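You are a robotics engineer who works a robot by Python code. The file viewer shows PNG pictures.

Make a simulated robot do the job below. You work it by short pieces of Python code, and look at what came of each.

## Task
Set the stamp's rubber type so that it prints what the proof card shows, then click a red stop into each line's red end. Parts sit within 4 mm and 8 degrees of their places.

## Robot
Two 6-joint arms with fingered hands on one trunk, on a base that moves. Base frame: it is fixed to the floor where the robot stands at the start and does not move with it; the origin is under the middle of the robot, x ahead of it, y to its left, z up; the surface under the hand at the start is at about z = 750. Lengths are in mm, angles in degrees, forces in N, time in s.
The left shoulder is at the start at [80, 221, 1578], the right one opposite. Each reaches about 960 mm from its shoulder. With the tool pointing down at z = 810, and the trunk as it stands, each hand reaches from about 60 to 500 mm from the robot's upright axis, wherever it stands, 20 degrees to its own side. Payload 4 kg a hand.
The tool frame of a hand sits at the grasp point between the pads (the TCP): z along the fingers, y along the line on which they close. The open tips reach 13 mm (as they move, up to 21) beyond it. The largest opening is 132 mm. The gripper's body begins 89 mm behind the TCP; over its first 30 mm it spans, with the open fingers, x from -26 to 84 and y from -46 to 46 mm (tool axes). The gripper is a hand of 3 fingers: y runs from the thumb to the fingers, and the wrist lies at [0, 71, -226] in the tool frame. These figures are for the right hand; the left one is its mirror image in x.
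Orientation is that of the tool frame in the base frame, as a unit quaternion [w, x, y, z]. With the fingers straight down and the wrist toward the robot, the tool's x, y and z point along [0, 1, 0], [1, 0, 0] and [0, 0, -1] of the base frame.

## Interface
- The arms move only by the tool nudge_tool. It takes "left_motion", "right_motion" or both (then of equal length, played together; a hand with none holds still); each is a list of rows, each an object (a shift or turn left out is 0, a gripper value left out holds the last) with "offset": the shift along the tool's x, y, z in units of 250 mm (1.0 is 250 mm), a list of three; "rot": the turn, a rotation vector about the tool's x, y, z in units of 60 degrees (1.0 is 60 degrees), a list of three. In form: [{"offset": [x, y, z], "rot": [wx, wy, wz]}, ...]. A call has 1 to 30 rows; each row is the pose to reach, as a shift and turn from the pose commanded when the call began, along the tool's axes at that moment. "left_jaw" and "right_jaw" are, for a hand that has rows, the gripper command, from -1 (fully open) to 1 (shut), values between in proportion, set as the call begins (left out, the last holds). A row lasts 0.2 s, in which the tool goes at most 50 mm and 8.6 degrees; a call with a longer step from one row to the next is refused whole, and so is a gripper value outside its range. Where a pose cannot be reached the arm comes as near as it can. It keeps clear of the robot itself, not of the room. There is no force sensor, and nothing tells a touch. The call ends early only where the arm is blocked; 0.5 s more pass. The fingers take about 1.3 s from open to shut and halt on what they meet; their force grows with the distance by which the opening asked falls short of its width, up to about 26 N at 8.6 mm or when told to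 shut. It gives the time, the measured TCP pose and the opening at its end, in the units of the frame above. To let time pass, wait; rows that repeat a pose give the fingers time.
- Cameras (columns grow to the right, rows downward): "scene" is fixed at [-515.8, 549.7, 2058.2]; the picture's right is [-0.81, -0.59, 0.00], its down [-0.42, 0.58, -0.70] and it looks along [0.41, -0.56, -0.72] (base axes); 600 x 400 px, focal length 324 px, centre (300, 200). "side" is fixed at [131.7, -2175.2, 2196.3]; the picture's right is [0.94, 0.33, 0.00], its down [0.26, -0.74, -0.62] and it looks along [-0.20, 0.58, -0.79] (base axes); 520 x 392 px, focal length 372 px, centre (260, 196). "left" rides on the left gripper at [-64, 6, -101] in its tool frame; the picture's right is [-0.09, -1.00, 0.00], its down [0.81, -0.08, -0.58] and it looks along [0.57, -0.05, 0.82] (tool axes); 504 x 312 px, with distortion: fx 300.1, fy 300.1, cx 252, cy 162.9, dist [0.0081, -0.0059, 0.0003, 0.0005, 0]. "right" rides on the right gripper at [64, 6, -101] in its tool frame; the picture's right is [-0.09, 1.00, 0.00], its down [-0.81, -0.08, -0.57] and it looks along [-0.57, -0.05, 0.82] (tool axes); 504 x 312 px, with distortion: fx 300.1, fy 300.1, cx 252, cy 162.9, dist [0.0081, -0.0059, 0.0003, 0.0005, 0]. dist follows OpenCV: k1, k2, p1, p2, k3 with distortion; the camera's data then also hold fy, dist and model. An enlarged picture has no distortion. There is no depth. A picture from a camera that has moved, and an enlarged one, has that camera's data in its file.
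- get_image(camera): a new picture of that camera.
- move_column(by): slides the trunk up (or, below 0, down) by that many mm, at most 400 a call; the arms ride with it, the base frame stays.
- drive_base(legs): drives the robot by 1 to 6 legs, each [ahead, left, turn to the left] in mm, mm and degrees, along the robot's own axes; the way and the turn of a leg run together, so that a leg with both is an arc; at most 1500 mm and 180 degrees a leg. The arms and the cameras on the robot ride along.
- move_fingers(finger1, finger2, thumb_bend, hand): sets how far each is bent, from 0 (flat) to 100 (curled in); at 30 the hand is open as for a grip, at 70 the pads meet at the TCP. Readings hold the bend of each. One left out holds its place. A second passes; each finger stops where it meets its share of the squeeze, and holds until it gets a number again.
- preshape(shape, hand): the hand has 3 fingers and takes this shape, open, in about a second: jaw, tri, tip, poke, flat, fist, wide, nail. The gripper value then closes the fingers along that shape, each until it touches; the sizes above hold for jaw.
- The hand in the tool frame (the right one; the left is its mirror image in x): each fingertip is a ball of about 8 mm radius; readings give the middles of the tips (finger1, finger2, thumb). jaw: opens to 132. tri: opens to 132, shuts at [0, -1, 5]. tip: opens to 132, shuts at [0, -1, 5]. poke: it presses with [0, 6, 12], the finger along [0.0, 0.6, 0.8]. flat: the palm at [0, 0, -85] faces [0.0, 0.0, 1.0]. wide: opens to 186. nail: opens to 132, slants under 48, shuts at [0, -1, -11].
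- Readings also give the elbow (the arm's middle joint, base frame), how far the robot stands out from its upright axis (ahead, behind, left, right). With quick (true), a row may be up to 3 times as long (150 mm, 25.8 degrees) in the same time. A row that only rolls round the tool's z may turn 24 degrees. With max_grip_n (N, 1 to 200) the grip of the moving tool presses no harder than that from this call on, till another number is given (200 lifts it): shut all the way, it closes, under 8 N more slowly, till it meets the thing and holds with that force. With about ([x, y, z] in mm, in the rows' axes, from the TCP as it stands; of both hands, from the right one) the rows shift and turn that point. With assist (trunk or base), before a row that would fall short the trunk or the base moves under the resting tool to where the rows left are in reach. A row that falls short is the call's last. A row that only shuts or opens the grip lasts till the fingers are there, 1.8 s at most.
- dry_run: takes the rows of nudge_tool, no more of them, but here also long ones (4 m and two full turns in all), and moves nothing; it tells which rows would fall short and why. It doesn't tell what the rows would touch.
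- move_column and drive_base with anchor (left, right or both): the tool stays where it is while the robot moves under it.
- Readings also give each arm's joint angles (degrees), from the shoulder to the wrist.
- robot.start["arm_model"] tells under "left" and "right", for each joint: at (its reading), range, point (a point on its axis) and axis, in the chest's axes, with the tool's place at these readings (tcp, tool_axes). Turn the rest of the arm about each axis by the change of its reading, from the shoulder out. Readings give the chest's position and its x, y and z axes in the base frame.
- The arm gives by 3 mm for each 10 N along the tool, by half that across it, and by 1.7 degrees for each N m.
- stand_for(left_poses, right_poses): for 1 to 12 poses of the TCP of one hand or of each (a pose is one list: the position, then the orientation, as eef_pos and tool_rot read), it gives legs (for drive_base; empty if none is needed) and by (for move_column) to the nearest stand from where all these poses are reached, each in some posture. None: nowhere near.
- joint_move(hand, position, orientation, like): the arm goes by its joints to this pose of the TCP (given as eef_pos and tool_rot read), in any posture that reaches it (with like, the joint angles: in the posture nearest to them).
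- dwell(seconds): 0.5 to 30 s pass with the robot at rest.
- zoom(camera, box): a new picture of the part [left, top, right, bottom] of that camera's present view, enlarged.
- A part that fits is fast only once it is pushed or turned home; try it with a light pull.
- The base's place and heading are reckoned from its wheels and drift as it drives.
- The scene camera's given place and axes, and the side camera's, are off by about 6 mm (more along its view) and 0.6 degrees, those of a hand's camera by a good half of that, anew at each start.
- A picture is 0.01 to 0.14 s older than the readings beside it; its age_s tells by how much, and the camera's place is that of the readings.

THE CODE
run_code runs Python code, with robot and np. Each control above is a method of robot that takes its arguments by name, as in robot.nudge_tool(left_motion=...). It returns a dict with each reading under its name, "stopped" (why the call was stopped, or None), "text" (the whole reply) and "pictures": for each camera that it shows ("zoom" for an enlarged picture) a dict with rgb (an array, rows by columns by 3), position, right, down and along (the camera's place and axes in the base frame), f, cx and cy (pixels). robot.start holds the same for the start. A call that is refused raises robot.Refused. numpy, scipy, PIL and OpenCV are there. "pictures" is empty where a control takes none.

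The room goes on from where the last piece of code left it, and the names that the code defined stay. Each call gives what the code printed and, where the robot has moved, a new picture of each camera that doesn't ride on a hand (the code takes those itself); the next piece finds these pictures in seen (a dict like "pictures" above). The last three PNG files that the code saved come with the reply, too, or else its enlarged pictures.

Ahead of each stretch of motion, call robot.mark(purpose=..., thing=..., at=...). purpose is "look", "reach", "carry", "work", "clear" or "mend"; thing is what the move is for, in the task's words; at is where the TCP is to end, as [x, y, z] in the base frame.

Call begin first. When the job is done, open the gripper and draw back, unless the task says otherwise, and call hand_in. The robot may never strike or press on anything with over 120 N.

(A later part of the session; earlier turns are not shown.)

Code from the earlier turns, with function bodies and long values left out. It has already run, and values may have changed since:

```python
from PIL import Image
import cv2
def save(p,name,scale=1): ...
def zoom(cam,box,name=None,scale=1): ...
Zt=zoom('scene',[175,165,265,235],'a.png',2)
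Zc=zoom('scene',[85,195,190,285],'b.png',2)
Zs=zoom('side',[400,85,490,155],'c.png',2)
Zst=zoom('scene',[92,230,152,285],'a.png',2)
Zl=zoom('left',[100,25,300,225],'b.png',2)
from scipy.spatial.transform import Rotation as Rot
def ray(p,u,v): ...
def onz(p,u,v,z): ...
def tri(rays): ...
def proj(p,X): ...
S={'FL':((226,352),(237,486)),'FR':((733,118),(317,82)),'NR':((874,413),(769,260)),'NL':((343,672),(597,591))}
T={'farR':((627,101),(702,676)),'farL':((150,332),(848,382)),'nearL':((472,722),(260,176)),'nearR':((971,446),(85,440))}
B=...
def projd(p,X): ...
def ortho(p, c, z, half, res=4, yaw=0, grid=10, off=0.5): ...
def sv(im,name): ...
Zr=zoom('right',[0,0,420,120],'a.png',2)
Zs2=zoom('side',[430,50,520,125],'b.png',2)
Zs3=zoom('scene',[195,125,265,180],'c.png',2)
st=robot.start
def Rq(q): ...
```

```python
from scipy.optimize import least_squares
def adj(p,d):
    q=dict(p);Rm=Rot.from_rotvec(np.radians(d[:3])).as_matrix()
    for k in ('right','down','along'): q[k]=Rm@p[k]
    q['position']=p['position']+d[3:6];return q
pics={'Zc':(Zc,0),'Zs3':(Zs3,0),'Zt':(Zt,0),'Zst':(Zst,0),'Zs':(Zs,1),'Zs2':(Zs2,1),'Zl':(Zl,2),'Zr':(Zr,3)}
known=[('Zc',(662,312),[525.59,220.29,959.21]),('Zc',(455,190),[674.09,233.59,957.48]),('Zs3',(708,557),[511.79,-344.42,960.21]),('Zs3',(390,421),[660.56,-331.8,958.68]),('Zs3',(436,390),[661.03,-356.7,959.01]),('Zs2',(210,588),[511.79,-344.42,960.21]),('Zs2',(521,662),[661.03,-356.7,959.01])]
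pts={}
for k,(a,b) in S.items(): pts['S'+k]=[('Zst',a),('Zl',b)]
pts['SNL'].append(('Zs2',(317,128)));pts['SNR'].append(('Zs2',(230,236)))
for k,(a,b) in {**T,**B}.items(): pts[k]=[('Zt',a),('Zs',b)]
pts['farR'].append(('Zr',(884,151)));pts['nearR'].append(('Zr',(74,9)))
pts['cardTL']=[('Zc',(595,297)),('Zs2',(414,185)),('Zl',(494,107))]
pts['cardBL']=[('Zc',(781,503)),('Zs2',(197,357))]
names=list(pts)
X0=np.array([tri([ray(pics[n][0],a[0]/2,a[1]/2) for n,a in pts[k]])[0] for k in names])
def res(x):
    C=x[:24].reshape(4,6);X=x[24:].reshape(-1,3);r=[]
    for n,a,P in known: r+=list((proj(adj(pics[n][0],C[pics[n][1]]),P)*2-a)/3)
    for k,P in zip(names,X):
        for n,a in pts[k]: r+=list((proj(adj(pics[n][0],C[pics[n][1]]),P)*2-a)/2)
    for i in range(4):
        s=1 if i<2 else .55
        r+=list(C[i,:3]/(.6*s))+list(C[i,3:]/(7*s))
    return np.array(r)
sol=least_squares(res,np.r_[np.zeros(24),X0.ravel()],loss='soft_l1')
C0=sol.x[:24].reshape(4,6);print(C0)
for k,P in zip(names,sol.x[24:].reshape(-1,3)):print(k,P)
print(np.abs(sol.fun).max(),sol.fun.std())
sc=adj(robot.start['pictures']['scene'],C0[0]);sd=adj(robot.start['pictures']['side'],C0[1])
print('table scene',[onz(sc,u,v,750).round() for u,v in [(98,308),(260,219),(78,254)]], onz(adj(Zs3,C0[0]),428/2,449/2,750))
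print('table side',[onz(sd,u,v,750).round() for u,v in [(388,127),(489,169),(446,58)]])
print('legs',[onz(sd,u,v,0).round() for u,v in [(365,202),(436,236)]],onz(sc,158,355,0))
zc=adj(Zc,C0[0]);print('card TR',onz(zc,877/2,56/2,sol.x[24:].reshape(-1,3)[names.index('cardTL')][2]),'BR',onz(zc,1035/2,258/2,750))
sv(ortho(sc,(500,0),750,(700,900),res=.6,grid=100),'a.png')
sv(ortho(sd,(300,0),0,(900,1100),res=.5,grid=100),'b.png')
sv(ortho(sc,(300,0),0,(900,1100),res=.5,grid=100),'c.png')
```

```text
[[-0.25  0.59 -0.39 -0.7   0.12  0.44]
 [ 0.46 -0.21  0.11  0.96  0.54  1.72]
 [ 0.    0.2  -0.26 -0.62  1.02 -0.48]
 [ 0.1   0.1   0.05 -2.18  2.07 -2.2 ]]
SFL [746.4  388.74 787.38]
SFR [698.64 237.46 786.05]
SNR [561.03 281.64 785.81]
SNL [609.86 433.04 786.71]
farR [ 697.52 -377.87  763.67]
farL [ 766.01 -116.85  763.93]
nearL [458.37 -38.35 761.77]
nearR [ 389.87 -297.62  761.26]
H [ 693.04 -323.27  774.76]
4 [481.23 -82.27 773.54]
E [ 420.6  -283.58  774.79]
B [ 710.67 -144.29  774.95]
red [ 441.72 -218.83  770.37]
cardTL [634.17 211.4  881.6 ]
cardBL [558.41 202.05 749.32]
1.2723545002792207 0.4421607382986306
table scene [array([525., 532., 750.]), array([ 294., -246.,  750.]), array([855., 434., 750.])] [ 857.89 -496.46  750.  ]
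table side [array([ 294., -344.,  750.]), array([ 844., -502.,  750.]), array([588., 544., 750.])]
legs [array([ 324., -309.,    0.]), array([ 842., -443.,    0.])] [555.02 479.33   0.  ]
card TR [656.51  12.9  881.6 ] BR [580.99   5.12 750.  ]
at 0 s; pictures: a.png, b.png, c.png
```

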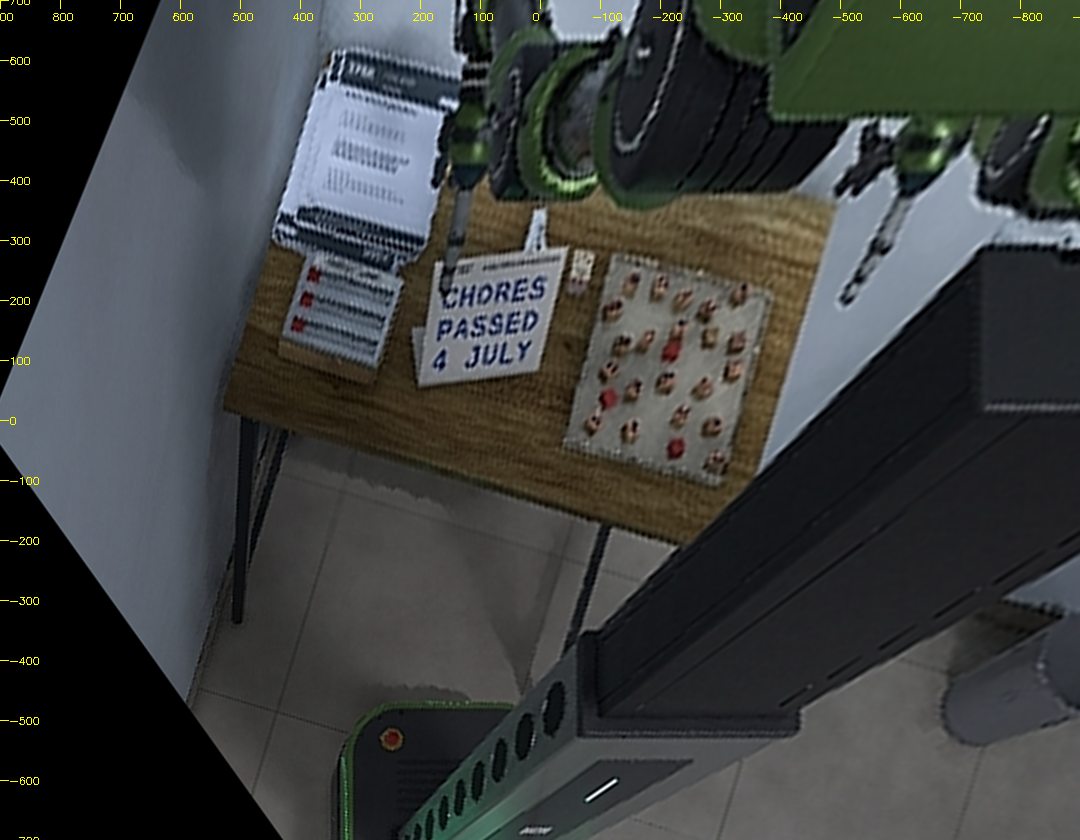

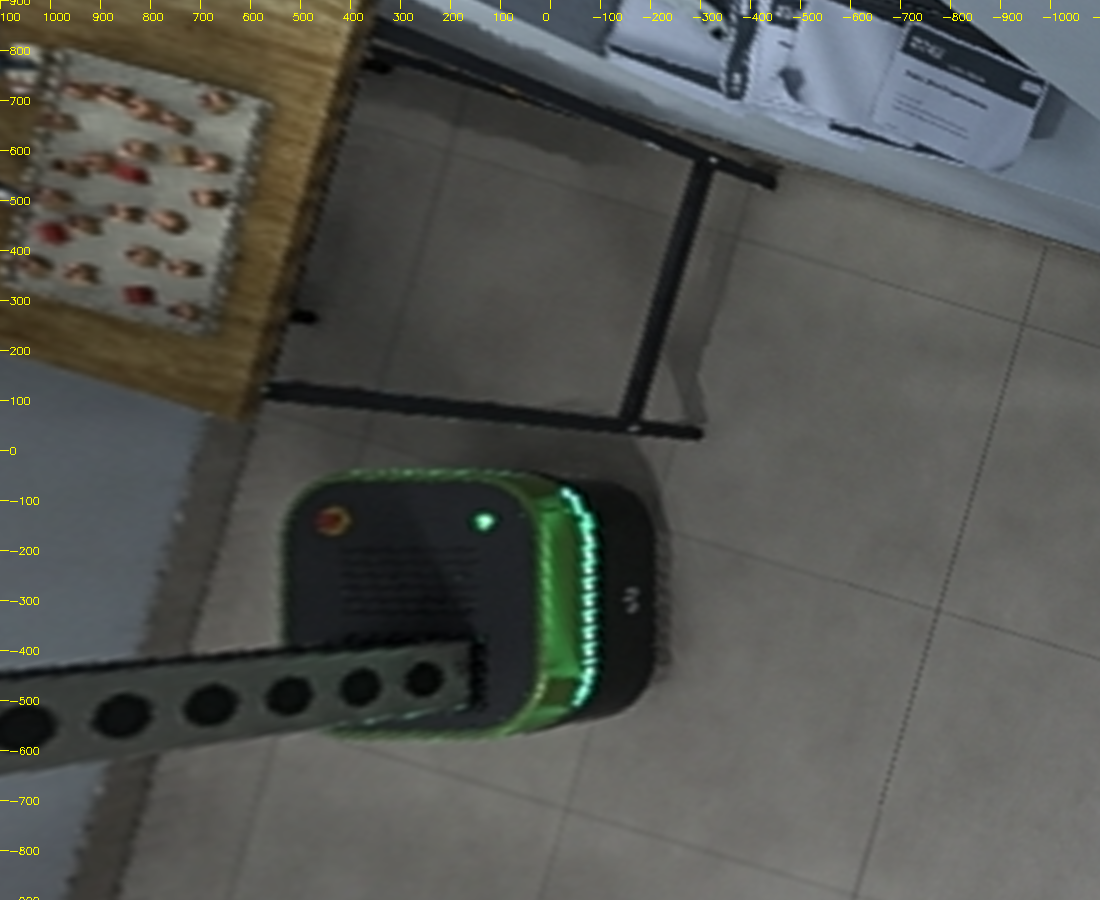

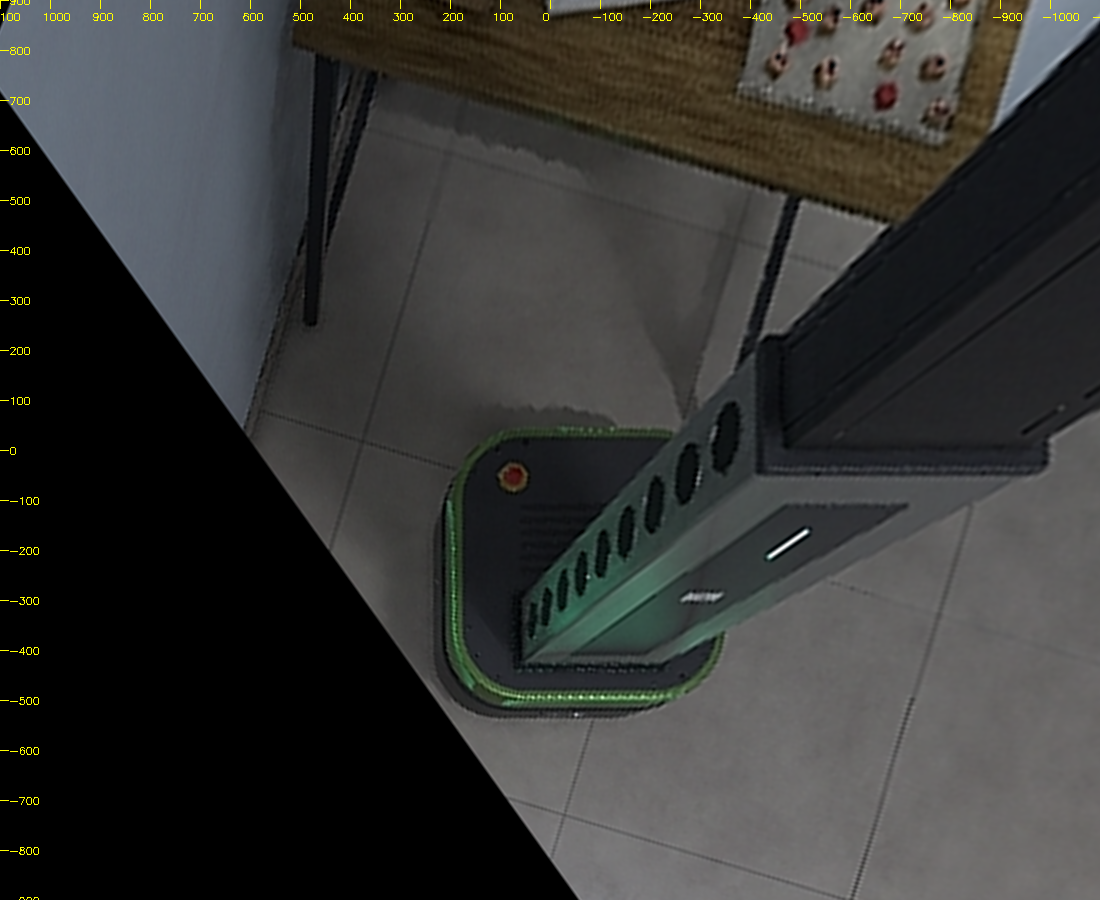

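```python
Ztc=adj(Zt,C0[0]);Zsc=adj(Zs,C0[1])
sv(ortho(Ztc,(570,-205),774.5,(170,150),res=3.6,yaw=0,grid=20),'a.png')
sv(ortho(Zsc,(570,-205),774.5,(170,150),res=3.6,yaw=0,grid=20),'b.png')
import subprocess
print(subprocess.run('fc-list | head -30; find / -name "*.ttf" 2>/dev/null | head -30; nproc',shell=True,capture_output=True,text=True).stdout)
```

```text
1
at 0 s; pictures: a.png, b.png
```

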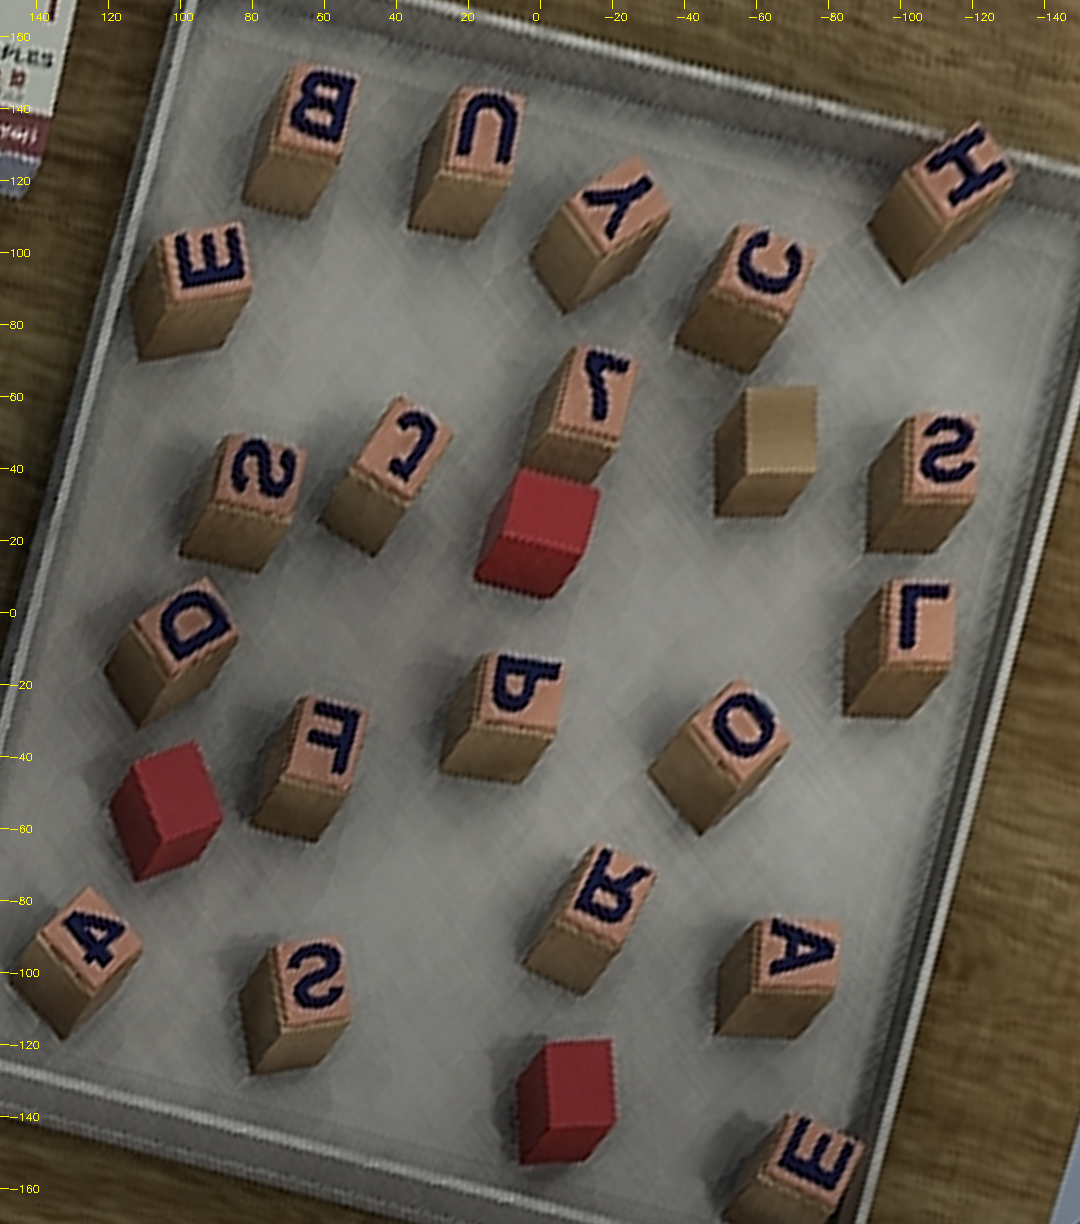

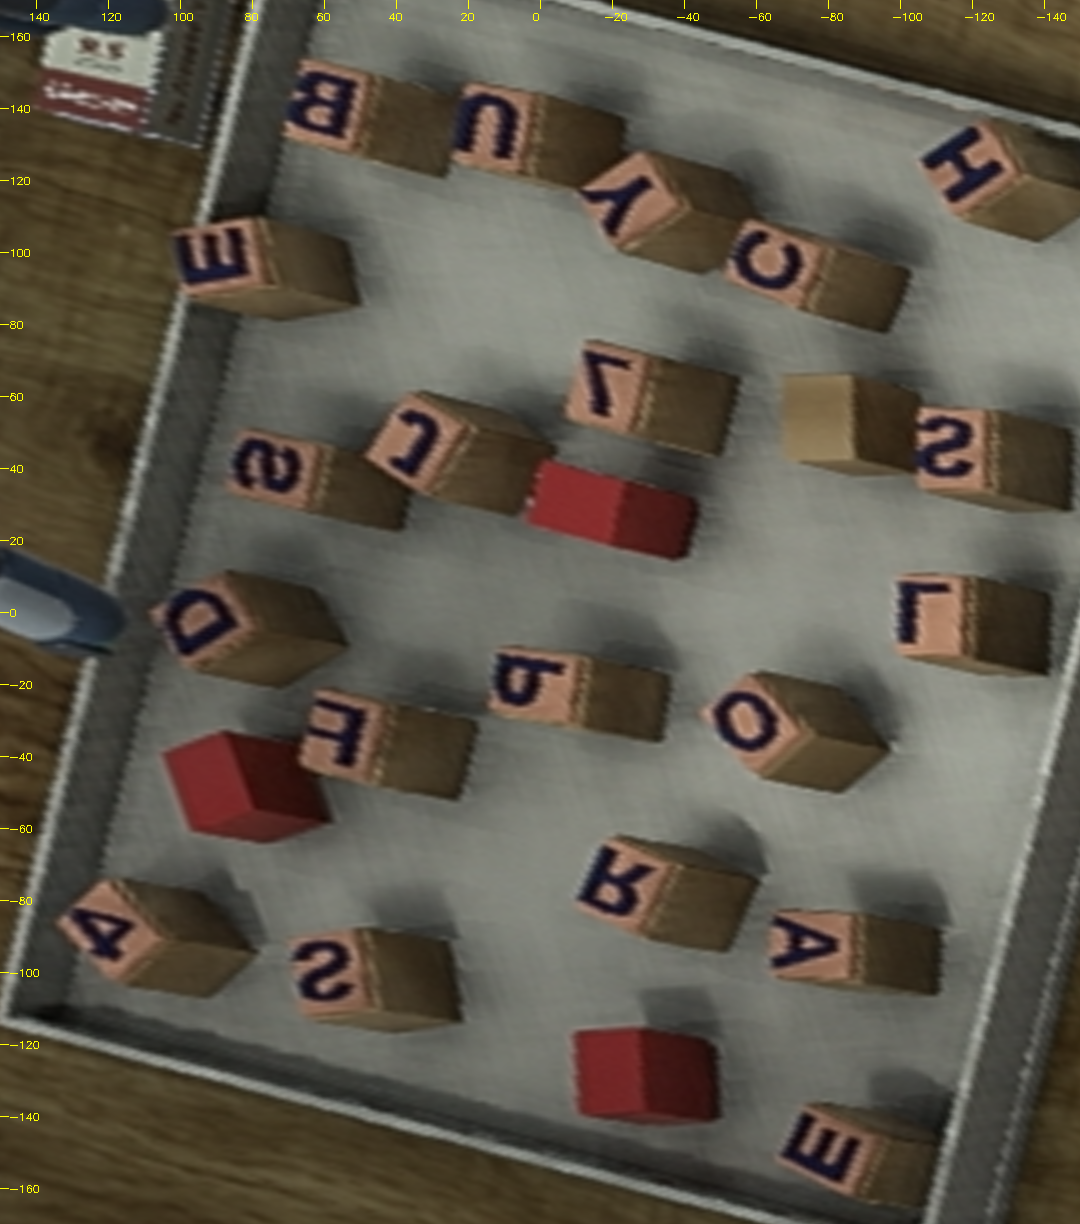

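```python
def px2(u,v): return np.array([740-v/3.6,-55-u/3.6])
BL={'U':(488,128,174),'Y':(618,205,125),'C':(770,262,-107),'H':(968,165,34),'E1':(208,255,-82),'_':(777,442,0),'S1':(945,450,-2),'L':(925,615,178),'J':(412,445,145),'S2':(263,467,80),'D':(193,622,-50),'P':(525,682,84),'O':(745,727,40),'R':(612,885,160),'A':(800,948,-93),'4':(97,935,42),'S3':(315,975,8),'E2':(820,1155,-115),'r1':(550,522,77),'r2':(170,802,18),'r3':(575,1092,3),'B':(322,105,-12),'7':(603,385,-10),'F':(335,738,-12)}
BL={k:(*px2(u,v),a) for k,(u,v,a) in BL.items()}
AM=robot.start['arm_model']
class Arm:
    def __init__(s,h):
        m=AM[h];s.at=np.array(m['at']);s.rng=np.array(m['range']);s.p=np.array(m['point']);s.ax=np.array(m['axis'])
        s.T0=np.eye(4);A=np.array(m['tool_axes']).T;U,_,V=np.linalg.svd(A);s.T0[:3,:3]=U@V;s.T0[:3,3]=m['tcp']
        s.wt=s.T0[:3,:3].T@(s.p[5]-s.T0[:3,3])
    def E(s,i,q):
        T=np.eye(4)
        if i==2: return T
        a=s.ax[i]/np.linalg.norm(s.ax[i]);R=Rot.from_rotvec(a*np.radians(q-s.at[i])).as_matrix();T[:3,:3]=R;T[:3,3]=s.p[i]-R@s.p[i];return T
    def fk(s,q,all=False):
        T=np.eye(4);pts=[]
        for i in range(7):
            pts.append(T[:3,:3]@s.p[i]+T[:3,3]);T=T@s.E(i,q[i])
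        return (T@s.T0,np.array(pts)) if all else T@s.T0
AL=Arm('left');AR=Arm('right')
def Rz(a):
    c,s_=np.cos(np.radians(a)),np.sin(np.radians(a));return np.array([[c,-s_,0],[s_,c,0],[0,0,1]])
def Ry(a):
    c,s_=np.cos(np.radians(a)),np.sin(np.radians(a));return np.array([[c,0,s_],[0,1,0],[-s_,0,c]])
RD=np.array([[0,1,0],[1,0,0],[0,0,-1.]])
def Rdown(psi): return Rz(psi)@RD
def wrap(a): return (a+180)%360-180
_s=AL.p[1];_e=AL.p[3];_w=AL.p[5]
L1=np.hypot(*(_e-_s)[[0,2]]);L2=np.hypot(*(_w-_e)[[0,2]])
a1=np.degrees(np.arctan2((_e-_s)[2],(_e-_s)[0]));a2=np.degrees(np.arctan2((_w-_e)[2],(_w-_e)[0]))
fa0=np.degrees(np.arctan2(-AL.ax[4][2],-AL.ax[4][0]))
def ikL(P,R):
    # P,R in the chest frame; returns both wrist solutions
    W=P+R@AL.wt;d=W-_s;q1=np.degrees(np.arctan2(d[1],d[0]));r=np.hypot(d[0],d[1]);D=np.hypot(r,d[2])
    c=(D*D-L1*L1-L2*L2)/(2*L1*L2)
    if abs(c)>1: return []
    e=np.degrees(np.arccos(c));b1=np.degrees(np.arctan2(d[2],r)-np.arctan2(L2*np.sin(np.radians(e)),L1+L2*c))
    q2=AL.at[1]+b1-a1;q4=AL.at[3]+e-(a2-a1)
    Rm=Rz(q1)@Ry(-(q2-AL.at[1]+q4-AL.at[3]))
    F=Ry(-fa0) # x along the forearm
    M=F.T@Rm.T@R@AL.T0[:3,:3].T@F@Ry(-AL.at[5])  # = Rx(-q5) Ry(-q6) Rx(-q7)
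    a,b,c_=Rot.from_matrix(M).as_euler('XYX',degrees=True)
    return [np.array([q1,q2,0,q4,-a,-b,-c_]),np.array([q1,q2,0,q4,wrap(180-a),b,wrap(180-c_)])]
q=np.array([20,30,0,60,40,-70,50.]);Tq=AL.fk(q);print(ikL(Tq[:3,3],Tq[:3,:3]),AL.wt,L1,L2)
def margin(q):
    m=np.minimum(q-AL.rng[:,0],AL.rng[:,1]-q);m[2]=99;return m.min()
def ikw(P,psi,stand):
    x,y,h,z=stand;Rb=Rz(h)
    return ikL(Rb.T@(np.array(P)-[x,y,z])-[9.7,-3.2,0],Rb.T@Rdown(psi))
SC=np.array([654.,335.]);SY=-17.6
def cell0(l,i):
    eu=Rz(SY)[:2,0];el=Rz(SY)[:2,1];return SC+eu*(35-42*l)+el*(-60+20*i)
for stand in [(150,-100,-15,1400),(200,-80,-15,1450),(230,-80,-15,1500)]:
    print(stand)
    for nm,P in [('c00',[*cell0(0,0),800]),('c06',[*cell0(0,6),800]),('H',[*BL['H'][:2],775]),('E2',[*BL['E2'][:2],775]),('4',[*BL['4'][:2],775])]:
        print(nm,[ (lambda s_:int(margin(s_[0])) if s_ else None)(ikw(P,psi,stand)) for psi in range(-180,180,20)])
```

```text
[array([ 19.94,  29.98,   0.  ,  60.01,  40.06, -69.98,  50.07]), array([  19.94,   29.98,    0.  ,   60.01, -139.94,   69.98, -129.93])] [  -0.07   70.71 -225.56] 376.8880205047648 344.07629967784766
(150, -100, -15, 1400)
c00 [25, 0, 12, 37, 36, 24, 12, 1, -7, -13, -16, -15, -10, -3, 6, 17, 30, 42]
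c06 [37, 12, 0, 25, 45, 34, 22, 12, 4, -1, -5, -5, -3, 0, 7, 17, 28, 40]
H [54, 44, 34, None, None, None, None, None, None, None, None, 28, 39, 49, 41, 14, 0, 30]
E2 [29, 16, 5, -3, -10, -13, -13, -9, -3, 6, 17, 29, 42, 33, 6, 7, 34, 42]
4 [32, 33, 19, 7, -2, -10, -15, -17, -15, -9, -1, 9, 21, 34, 31, 24, -5, 29]
(200, -80, -15, 1450)
c00 [31, 1, 15, 42, 42, 29, 16, 6, -2, -8, -10, -10, -5, 1, 10, 22, 35, 48]
c06 [43, 17, -2, 27, 51, 39, 27, 16, 7, 1, -2, -3, -1, 3, 10, 19, 31, 43]
H [45, 35, None, None, None, None, None, None, None, None, None, None, 35, 46, 40, 9, 10, 42]
E2 [31, 19, 9, 2, -2, -4, -3, 1, 8, 17, 28, 41, 51, 27, -4, 22, 36, 34]
4 [40, 31, 18, 7, 0, -6, -8, -8, -4, 2, 11, 22, 35, 39, 36, 7, 20, 37]
(230, -80, -15, 1500)
c00 [39, 6, 15, 46, 50, 36, 24, 13, 5, 0, -2, -2, 0, 7, 15, 26, 39, 53]
c06 [46, 25, -6, 28, 54, 46, 34, 23, 15, 9, 6, 5, 6, 9, 16, 24, 35, 44]
H [31, None, None, None, None, None, None, None, None, None, None, None, 15, 34, 42, 7, 20, 40]
E2 [29, 24, 16, 10, 7, 6, 7, 11, 18, 27, 38, 48, 46, 25, -2, 33, 31, 29]
4 [41, 32, 21, 12, 5, 1, 0, 1, 5, 11, 20, 32, 41, 38, 36, -6, 36, 38]
at 0 s; pictures: none, as the robot has not moved
```

```python
def ikv(P,psi,sh):
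    # vectorised, tool down; sh = shoulder place (base frame); returns q1(abs),q4,q5,q6,q7, slack of reach
    P=np.atleast_2d(P);ps=np.radians(psi)*np.ones(len(P))
    W=P+np.stack([70.7*np.cos(ps),70.7*np.sin(ps),225.6+0*ps],-1);d=W-sh
    q1=np.arctan2(d[:,1],d[:,0]);r=np.hypot(d[:,0],d[:,1]);D=np.hypot(r,d[:,2])
    c=np.clip((D*D-L1*L1-L2*L2)/(2*L1*L2),-1,1);e=np.arccos(c);b1=np.arctan2(d[:,2],r)-np.arctan2(L2*np.sin(e),L1+L2*c)
    fa=b1+e+np.radians(fa0-a2);rel=ps-q1
    f=np.stack([-.639*np.cos(rel),-.639*np.sin(rel),-.769+0*rel],-1)
    q6=np.degrees(np.arccos(f[:,0]*np.cos(fa)+f[:,2]*np.sin(fa)))
    return np.degrees(q1),wrap(np.degrees(rel)),q6,L1+L2-D
TEXT=[['C','H','O','R','E','S','r'],['P','A','S','S','E','D','r'],['4','_','J','U','L','Y','r']]
def score(P,psi,sh,dz):
    q1,rel,q6,sl=ikv(np.array([P,np.array(P)+[0,0,dz]]),psi,sh)
    return min((115-q6).min(),((170-np.abs(rel))/2).min(),(sl.min()-8)/3),rel[0]
ASG=[['C','H','O','R','E1','S1','r1'],['P','A','S2','S3','E2','D','r2'],['4','_','J','U','L','Y','r3']]
def evalsh(sh,verbose=False):
    worst=99;rot=0
    for l in range(3):
        for i,k in enumerate(ASG[l]):
            x,y,a=BL[k];sym=k[0] in 'HOS_r';opts=[]
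            for f in (0,180):
                for g in ((0,180) if sym else (f,)):
                    s1,r1=score([x,y,775],a+f,sh,50);s2,r2=score([*cell0(l,i),798],SY+g,sh,35)
                    opts.append((min(s1,s2),abs(r1-r2),wrap(a+f),SY+g,s1,s2,r1,r2))
            b=max(opts,key=lambda o:min(o[0],5)-o[1]/200)
            if verbose: print(k,np.round(b))
            worst=min(worst,b[0]);rot+=b[1]
    return worst,rot/21
out=[]
for sx in range(200,460,40):
    for sy in range(-60,260,50):
        for sz in range(1380,1590,40):
            out.append((*evalsh(np.array([sx,sy,sz])),sx,sy,sz))
out.sort(reverse=True);print(np.array(out[:20]))
evalsh(np.array(out[0][2:]),True)
```

```text
[[   2.93   92.78  360.    -60.   1460.  ]
 [   2.41   70.1   360.    -60.   1420.  ]
 [   2.05   98.26  320.    -60.   1420.  ]
 [   0.91   61.45  400.     40.   1460.  ]
 [   0.91   58.85  400.     40.   1500.  ]
 [   0.75   77.38  400.    -60.   1500.  ]
 [   0.75   63.92  400.    -60.   1420.  ]
 [   0.75   62.95  400.    -60.   1460.  ]
 [   0.05   57.45  440.    -10.   1540.  ]
 [   0.05   55.56  440.    -10.   1420.  ]
 [   0.05   55.4   440.    -10.   1460.  ]
 [   0.05   55.37  440.    -10.   1500.  ]
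 [  -0.2    61.75  400.     40.   1540.  ]
 [  -0.68   98.55  320.    -60.   1460.  ]
 [  -0.75   89.16  320.    -10.   1460.  ]
 [  -1.2    49.93  440.     40.   1540.  ]
 [  -1.28  101.37  280.    -10.   1460.  ]
 [  -1.32   78.06  320.    -10.   1500.  ]
 [  -1.4   102.79  280.    -60.   1420.  ]
 [  -1.46   56.28  360.    -10.   1540.  ]]
C [   7.    6. -107.  -18.    8.    7.  -63.  -57.]
H [   8.   40. -146.  -18.   30.    8.  -98.  -58.]
O [  11.   17. -140.  -18.   17.   11.  -77.  -59.]
R [   7.   75.  160.  -18.   17.    7. -136.  -60.]
E1 [ 16.  10.  98. 162.  28.  16.  95. 104.]
S1 [  11.  232.  178.  162.   21.   11. -128.  104.]
r1 [  6.   9.  77. 162.  28.   6.  94. 103.]
P [  8. 165.  84. -18.  33.   8. 104. -61.]
A [ 16.  37.  87. 162.  16.  32. 138. 101.]
S2 [  11.    7. -100.  -18.   12.   11.  -70.  -63.]
S3 [  12.   41. -172.  -18.   33.   12. -105.  -64.]
E2 [ 18.  26.  65. 162.  22.  18. 126. 100.]
D [ 13.  29. 130. 162.  21.  13. 128.  99.]
r2 [   8.  226. -162.  162.   22.    8. -127.   99.]
4 [  28.  188. -138.  162.   36.   28.  -92.   96.]
_ [  11.   65. -180.  -18.   19.   11. -131.  -67.]
J [  3. 232. 145. -18.   3.  13. 164. -68.]
U [   4.   93.  174.  -18.    4.   15. -162.  -69.]
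L [  12.   52.  178.  -18.   24.   12. -121.  -69.]
Y [  7. 216. 125. -18.  12.   7. 146. -70.]
r3 [  10.  184. -177.  162.   30.   10.  -89.   94.]
at 0 s; pictures: none, as the robot has not moved
```

```python
def ikfull(P,psi,stand,hand):
    x,y,h,z=stand;P=np.atleast_2d(np.array(P,float));psi=np.ones(len(P))*psi
    Q=(P-[x,y,z])@Rz(h)-[9.7,-3.2,0];ps=np.radians(psi-h)
    if hand=='right': Q=Q*[1,-1,1]+[0,1.1,0];ps=-ps
    W=Q+np.stack([70.7*np.cos(ps),70.7*np.sin(ps),225.6+0*ps],-1);d=W-_s
    q1=np.arctan2(d[:,1],d[:,0]);r=np.hypot(d[:,0],d[:,1]);D=np.hypot(r,d[:,2])
    c=np.clip((D*D-L1*L1-L2*L2)/(2*L1*L2),-1,1);e=np.arccos(c);b1=np.arctan2(d[:,2],r)-np.arctan2(L2*np.sin(e),L1+L2*c)
    fa=b1+e+np.radians(fa0-a2);rel=ps-q1
    f=np.stack([-.639*np.cos(rel),-.639*np.sin(rel),-.769+0*rel],-1)
    F=np.stack([np.cos(fa),0*fa,np.sin(fa)],-1)
    q6=np.degrees(np.arccos((f*F).sum(1)))
    n=np.cross(F,f);n/=np.linalg.norm(n,axis=1)[:,None]
    tx=np.stack([-np.sin(rel),np.cos(rel),0*rel],-1)
    q7=np.degrees(np.arccos(np.clip((n*tx).sum(1),-1,1)));q5=np.degrees(np.arccos(np.clip(n[:,1],-1,1)))
    m=np.minimum.reduce([115-q6,(172-q7)/2,(164-q5)/2,107-np.abs(np.degrees(q1)),(L1+L2-D-6)/2.5,(q6-8)])
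    return m,wrap(np.degrees(rel))
def TF(u,v): return (Rz(-15)@[u,v,0])[:2]
rows_=[]
for l in range(3):
    for i,k in enumerate(ASG[l]):
        x,y,a=BL[k];sym=k[0] in 'HOS_r'
        for f in (0,180):
            for g in ((0,180) if sym else (f,)): rows_.append((l*7+i,x,y,a+f,*cell0(l,i),SY+g))
rows_=np.array(rows_)
def evalst(stand,hand,verbose=False):
    n=len(rows_);o=np.ones(n)
    m1,r1=ikfull(np.c_[rows_[:,1:3],775*o],rows_[:,3],stand,hand);m1b,_=ikfull(np.c_[rows_[:,1:3],825*o],rows_[:,3],stand,hand)
    m2,r2=ikfull(np.c_[rows_[:,4:6],798*o],rows_[:,6],stand,hand);m2b,_=ikfull(np.c_[rows_[:,4:6],830*o],rows_[:,6],stand,hand)
    m=np.minimum.reduce([m1,m1b,m2,m2b]);cost=np.minimum(m,5)-np.abs(r1-r2)/200;W=[];RT=[]
    for j in range(21):
        ix=np.where(rows_[:,0]==j)[0];b=ix[np.argmax(cost[ix])];W.append(m[b]);RT.append(abs(r1-r2)[b])
        if verbose: print(ASG[j//7][j%7],np.round([m[b],wrap(rows_[b,3]),rows_[b,6],r1[b],r2[b]]),' all:',np.round(m[ix]))
    return np.array(W),np.mean(RT)
legs=[TF(393,-215),TF(412,606)]
def baseclear(x,y,h):
    c=[]
    for Lg in legs:
        d=np.abs((Rz(-h)@[Lg[0]-x,Lg[1]-y,0])[:2])-120;c.append(np.linalg.norm(np.maximum(d,0))+min(d.max(),0)-125-20)
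    return min(c)
for hand in ('left','right'):
    out=[]
    for u in range(60,380,30):
        for v in range(-120,360,30):
            for h in (-45,-35,-25,-15,-5,5,15):
                x,y=TF(u,v)
                if baseclear(x,y,h)<30: continue
                if hand=='right' and v<170: continue
                if hand=='left' and v>170: continue
                for z in range(1380,1590,40):
                    W,rt=evalst((x,y,h,z),hand);out.append((W.min(),(W<3).sum(),rt,u,v,h,z,x,y))
    out.sort(reverse=True);print(hand);print(np.array(out[:12]))
    o=out[0];evalst((o[7],o[8],o[5],o[6]),hand,True)
```

```text
left
[[   1.58    2.     61.83  150.      0.    -45.   1500.    144.89  -38.82]
 [   1.12    1.     90.72  120.    -90.    -45.   1460.     92.62 -117.99]
 [   0.83    2.     92.18  120.    -90.    -35.   1460.     92.62 -117.99]
 [   0.8     2.     92.31   90.    -60.    -45.   1460.     71.4   -81.25]
 [   0.4     3.     78.09  120.    -60.    -45.   1500.    100.38  -89.01]
 [   0.32    2.     80.5   360.    120.    -25.   1460.    378.79   22.74]
 [  -0.02    2.     89.64  120.    -60.    -45.   1460.    100.38  -89.01]
 [  -0.29    3.     80.93  360.    120.    -25.   1500.    378.79   22.74]
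 [  -0.63    2.    111.08   90.   -120.    -45.   1420.     55.88 -139.2 ]
 [  -0.72    1.     91.56  120.    -90.    -45.   1420.     92.62 -117.99]
 [  -0.83    2.    119.87   90.   -120.    -35.   1420.     55.88 -139.2 ]
 [  -0.87    2.    120.     60.    -90.    -45.   1420.     34.66 -102.46]]
C [ 18.  73. 162. 111. 119.]  all: [ 4. 18.]
H [   2. -146.  -18.  -89.  -46.]  all: [-3. -3.  2.  2.]
O [   7. -140.  -18.  -69.  -48.]  all: [ 7. 15.  7. 15.]
R [   8.  160.  -18. -125.  -50.]  all: [ 8. -0.]
E1 [ 13.  98. 162. 116. 113.]  all: [ 4. 13.]
S1 [  10.  178.  -18. -119.  -53.]  all: [ 4.  4. 10. 12.]
r1 [ 11.  77. 162. 115. 111.]  all: [ 6. 11.  5.  5.]
P [  5.  84. -18. 127. -49.]  all: [ 5. -1.]
A [ 10.  87. 162. 152. 111.]  all: [-5. 10.]
S2 [   8. -100.  -18.  -53.  -52.]  all: [8. 9. 8. 8.]
S3 [   9. -172.  -18.  -93.  -54.]  all: [9. 8. 9. 8.]
E2 [  7.  65. 162. 137. 108.]  all: [-2.  7.]
D [  6. 130. 162. 164. 107.]  all: [-8.  6.]
r2 [  12. -162.  -18.  -99.  -58.]  all: [ 6.  6. 12.  6.]
4 [  7.  42. -18.  69. -53.]  all: [7. 4.]
_ [   8. -180.  -18. -120.  -55.]  all: [7. 3. 8. 3.]
J [   2.  145.  -18. -172.  -57.]  all: [ 2. -7.]
U [  11.  174.  -18. -145.  -58.]  all: [11.  1.]
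L [  12.  178.  -18. -113.  -60.]  all: [12.  1.]
Y [  8. 125. -18. 163. -61.]  all: [ 8. -0.]
r3 [  15. -177.  -18.  -89.  -62.]  all: [14.  0. 15.  0.]
right
[[   6.7     0.     93.04  240.    240.     -5.   1460.    293.94  169.71]
 [   6.41    0.     92.92  210.    210.      5.   1460.    257.2   148.49]
 [   6.08    0.     79.72  330.    240.    -15.   1460.    380.87  146.41]
 [   6.07    0.     95.18  300.    270.    -25.   1460.    359.66  183.15]
 [   6.07    0.     81.86  240.    210.      5.   1460.    286.17  140.73]
 [   6.01    0.     80.51  270.    240.     -5.   1460.    322.92  161.94]
 [   5.92    0.     82.02  210.    180.     15.   1460.    249.43  119.51]
 [   5.39    0.     63.07  330.    240.    -15.   1420.    380.87  146.41]
 [   5.32    0.     61.83  300.    240.     -5.   1460.    351.89  154.18]
 [   5.06    0.     96.75  240.    270.    -15.   1460.    301.7   198.68]
 [   4.93    0.     61.87  300.    240.     -5.   1420.    351.89  154.18]
 [   4.83    0.     67.81  300.    240.    -15.   1420.    351.89  154.18]]
C [   7. -107.  -18.   63.   57.]  all: [ 7. 28.]
H [   9. -146.  -18.   98.   58.]  all: [ 9. 10.  9. 31.]
O [  11. -140.  -18.   77.   59.]  all: [11. 15. 11. 17.]
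R [  9. 160. -18. 136.  60.]  all: [  9. -11.]
E1 [  20.   98.  162.  -95. -105.]  all: [ 3. 20.]
S1 [  14.  178.  162.  128. -104.]  all: [-6. -6. -2. 14.]
r1 [   8.   77.  162.  -94. -104.]  all: [-8.  8. -8.  5.]
P [   8.   84.  -18. -103.   61.]  all: [ 8. -1.]
A [  22.   87.  162. -137. -101.]  all: [-11.  22.]
S2 [  12. -100.  -18.   70.   63.]  all: [12. 19. 12. 13.]
S3 [  14. -172.  -18.  106.   64.]  all: [-5. -5. 14. 28.]
E2 [  22.   65.  162. -125. -100.]  all: [-8. 22.]
D [  16.  130.  162. -128.  -99.]  all: [-9. 16.]
r2 [  10. -162.  162.  127.  -99.]  all: [-9. -9. -2. 10.]
4 [  28. -138.  162.   93.  -96.]  all: [-2. 28.]
_ [  12. -180.  -18.  132.   67.]  all: [-8. -8. 12. 24.]
J [   7.  145.  -18. -164.   68.]  all: [  7. -15.]
U [  7. 174. -18. 162.  68.]  all: [  7. -12.]
L [ 14. 178. -18. 121.  69.]  all: [14. -5.]
Y [   9.  125.  -18. -146.   70.]  all: [  9. -10.]
r3 [  12. -177.  162.   90.  -95.]  all: [ 2.  2.  3. 12.]
at 0 s; pictures: none, as the robot has not moved
```

```python
out=[]
for u in range(110,200,10):
    for v in range(-50,80,10):
        for h in (-52,-48,-44,-40):
            x,y=TF(u,v)
            bc=baseclear(x,y,h)
            if bc<35: continue
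            for z in range(1460,1530,15):
                W,rt=evalst((x,y,h,z),'left');out.append((W.min(),(W<4).sum(),rt,u,v,h,z,x,y,bc))
out.sort(key=lambda o:-(o[0]-o[2]/30));print(np.array(out[:15]))
o=out[0];evalst((o[7],o[8],o[5],o[6]),'left',True)
Zb=zoom('side',[290,100,390,215],'a.png',2)
Zb2=zoom('scene',[200,240,350,400],'b.png',2)
```

```text
[[   3.3     2.     69.12  170.     10.    -44.   1490.    166.8   -34.34   39.12]
 [   2.9     4.     69.72  150.     20.    -48.   1490.    150.07  -19.5    66.79]
 [   2.83    2.     69.77  160.     10.    -44.   1490.    157.14  -31.75   47.87]
 [   2.53    3.     62.44  140.     20.    -48.   1490.    140.41  -16.92   75.17]
 [   2.25    4.     61.39  150.     10.    -48.   1505.    147.48  -29.16   61.34]
 [   2.22    3.     62.21  150.     30.    -48.   1490.    152.65   -9.85   72.23]
 [   2.16    2.     61.26  170.     10.    -44.   1505.    166.8   -34.34   39.12]
 [   2.37    2.     69.19  160.      0.    -44.   1490.    154.55  -41.41   43.02]
 [   2.21    3.     64.5   150.     10.    -44.   1490.    147.48  -29.16   56.61]
 [   2.04    2.     61.47  160.      0.    -44.   1505.    154.55  -41.41   43.02]
 [   2.01    3.     64.14  160.     20.    -44.   1490.    159.72  -22.09   52.72]
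 [   2.01    4.     69.11  150.     10.    -48.   1490.    147.48  -29.16   61.34]
 [   1.98    3.     69.25  160.     30.    -48.   1490.    162.31  -12.43   63.85]
 [   1.65    3.     61.99  150.      0.    -44.   1490.    144.89  -38.82   51.77]
 [   1.54    3.     61.25  160.     20.    -48.   1505.    159.72  -22.09   58.4 ]]
C [ 18.  73. 162. 114. 117.]  all: [ 2. 18.]
H [   6. -146.  162.  -87.  116.]  all: [3. 3. 3. 6.]
O [ 15.  40. 162.  93. 114.]  all: [ 4. 15.  4. 14.]
R [   6.  160.  -18. -120.  -50.]  all: [ 6. -1.]
E1 [ 12.  98. 162. 119. 112.]  all: [ 1. 12.]
S1 [  8.  -2. 162.  49. 111.]  all: [ 8.  8.  9. 11.]
r1 [ 10.  77. 162. 118. 110.]  all: [11. 10.  2.  2.]
P [  3.  84. -18. 131. -49.]  all: [ 3. -4.]
A [  9.  87. 162. 156. 109.]  all: [-7.  9.]
S2 [  8.  80. 162. 107. 108.]  all: [6. 8. 4. 4.]
S3 [   7. -172.  -18.  -87.  -54.]  all: [7. 7. 7. 7.]
E2 [  6.  65. 162. 141. 106.]  all: [-5.  6.]
D [  4. 130. 162. 170. 105.]  all: [-10.   4.]
r2 [  12. -162.  -18.  -93.  -59.]  all: [ 7.  5. 12.  5.]
4 [  6.  42. -18.  75. -54.]  all: [6. 3.]
_ [   7. -180.  -18. -117.  -56.]  all: [6. 2. 7. 2.]
J [   4.  145.  -18. -168.  -58.]  all: [ 4. -9.]
U [   9.  174.  -18. -142.  -59.]  all: [ 9. -1.]
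L [  11.  178.  -18. -110.  -61.]  all: [11.  0.]
Y [  5. 125. -18. 166. -62.]  all: [ 5. -4.]
r3 [  13. -177.  -18.  -84.  -63.]  all: [13. -1. 13. -1.]
at 0 s; pictures: a.png, b.png
```

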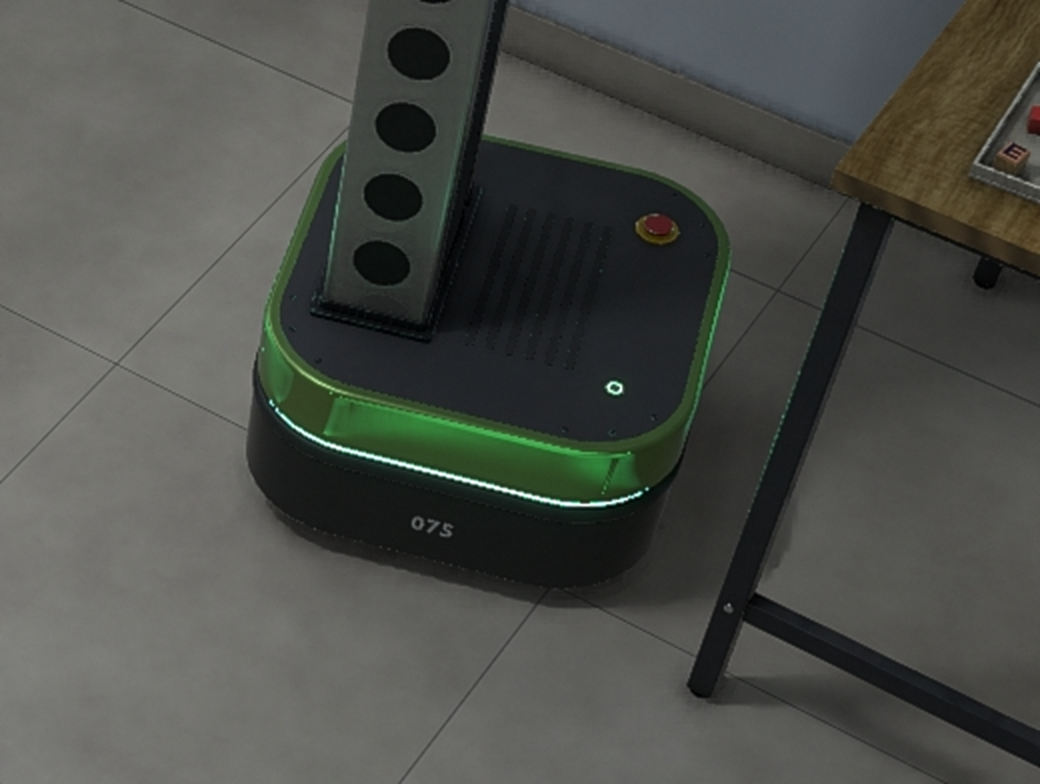

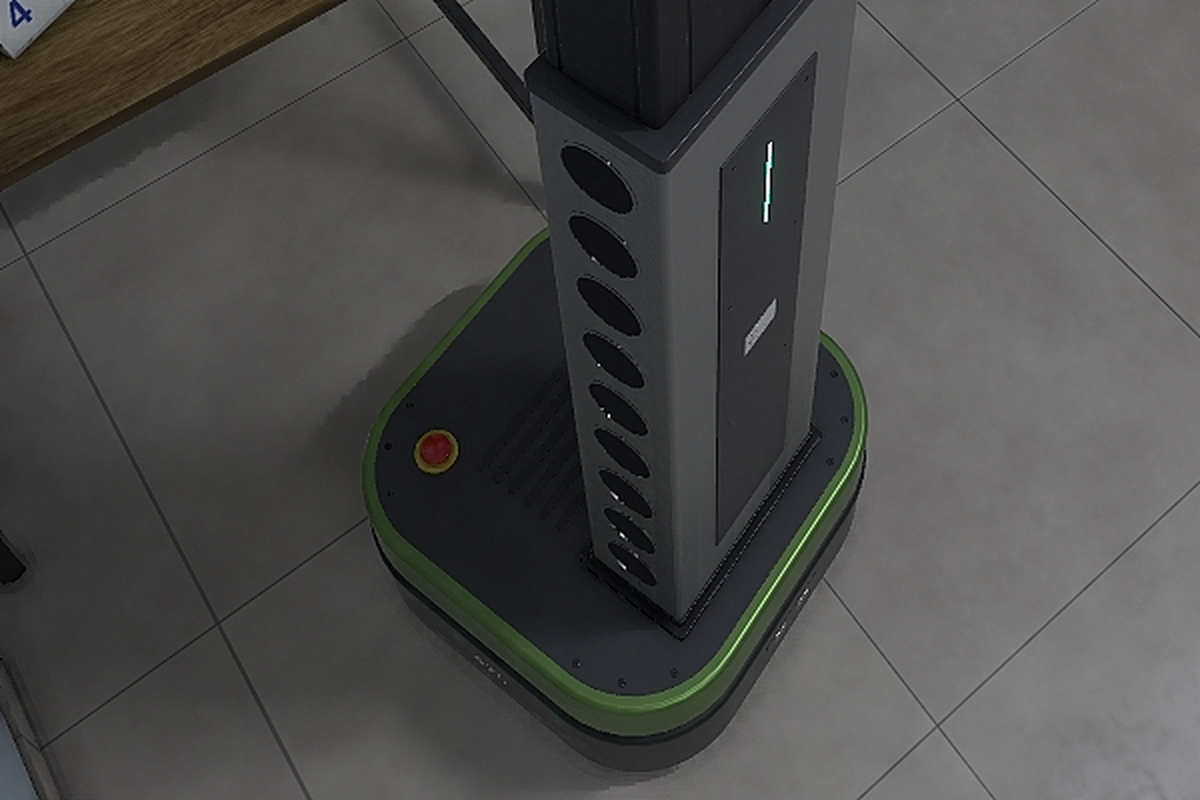

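```python
a_=adj(Zb,C0[1]);b_=adj(Zb2,C0[0])
E,er=tri([ray(a_,658/2,226/2),ray(b_,436/2,447/2)]);print(E,er)
zt=E[2]-15
print('foot',onz(a_,701/2,690/2,0))
sv(ortho(a_,(0,0),zt,(420,420),res=1.2,grid=50),'a.png')
sv(ortho(a_,(0,0),40,(420,420),res=1.2,grid=50),'b.png')
sv(ortho(b_,(0,0),zt,(420,420),res=1.2,grid=50),'c.png')
```

```text
[154.18 130.27 259.31] [1.1, 1.1]
foot [ 333.33 -298.16    0.  ]
at 0 s; pictures: a.png, b.png, c.png
```

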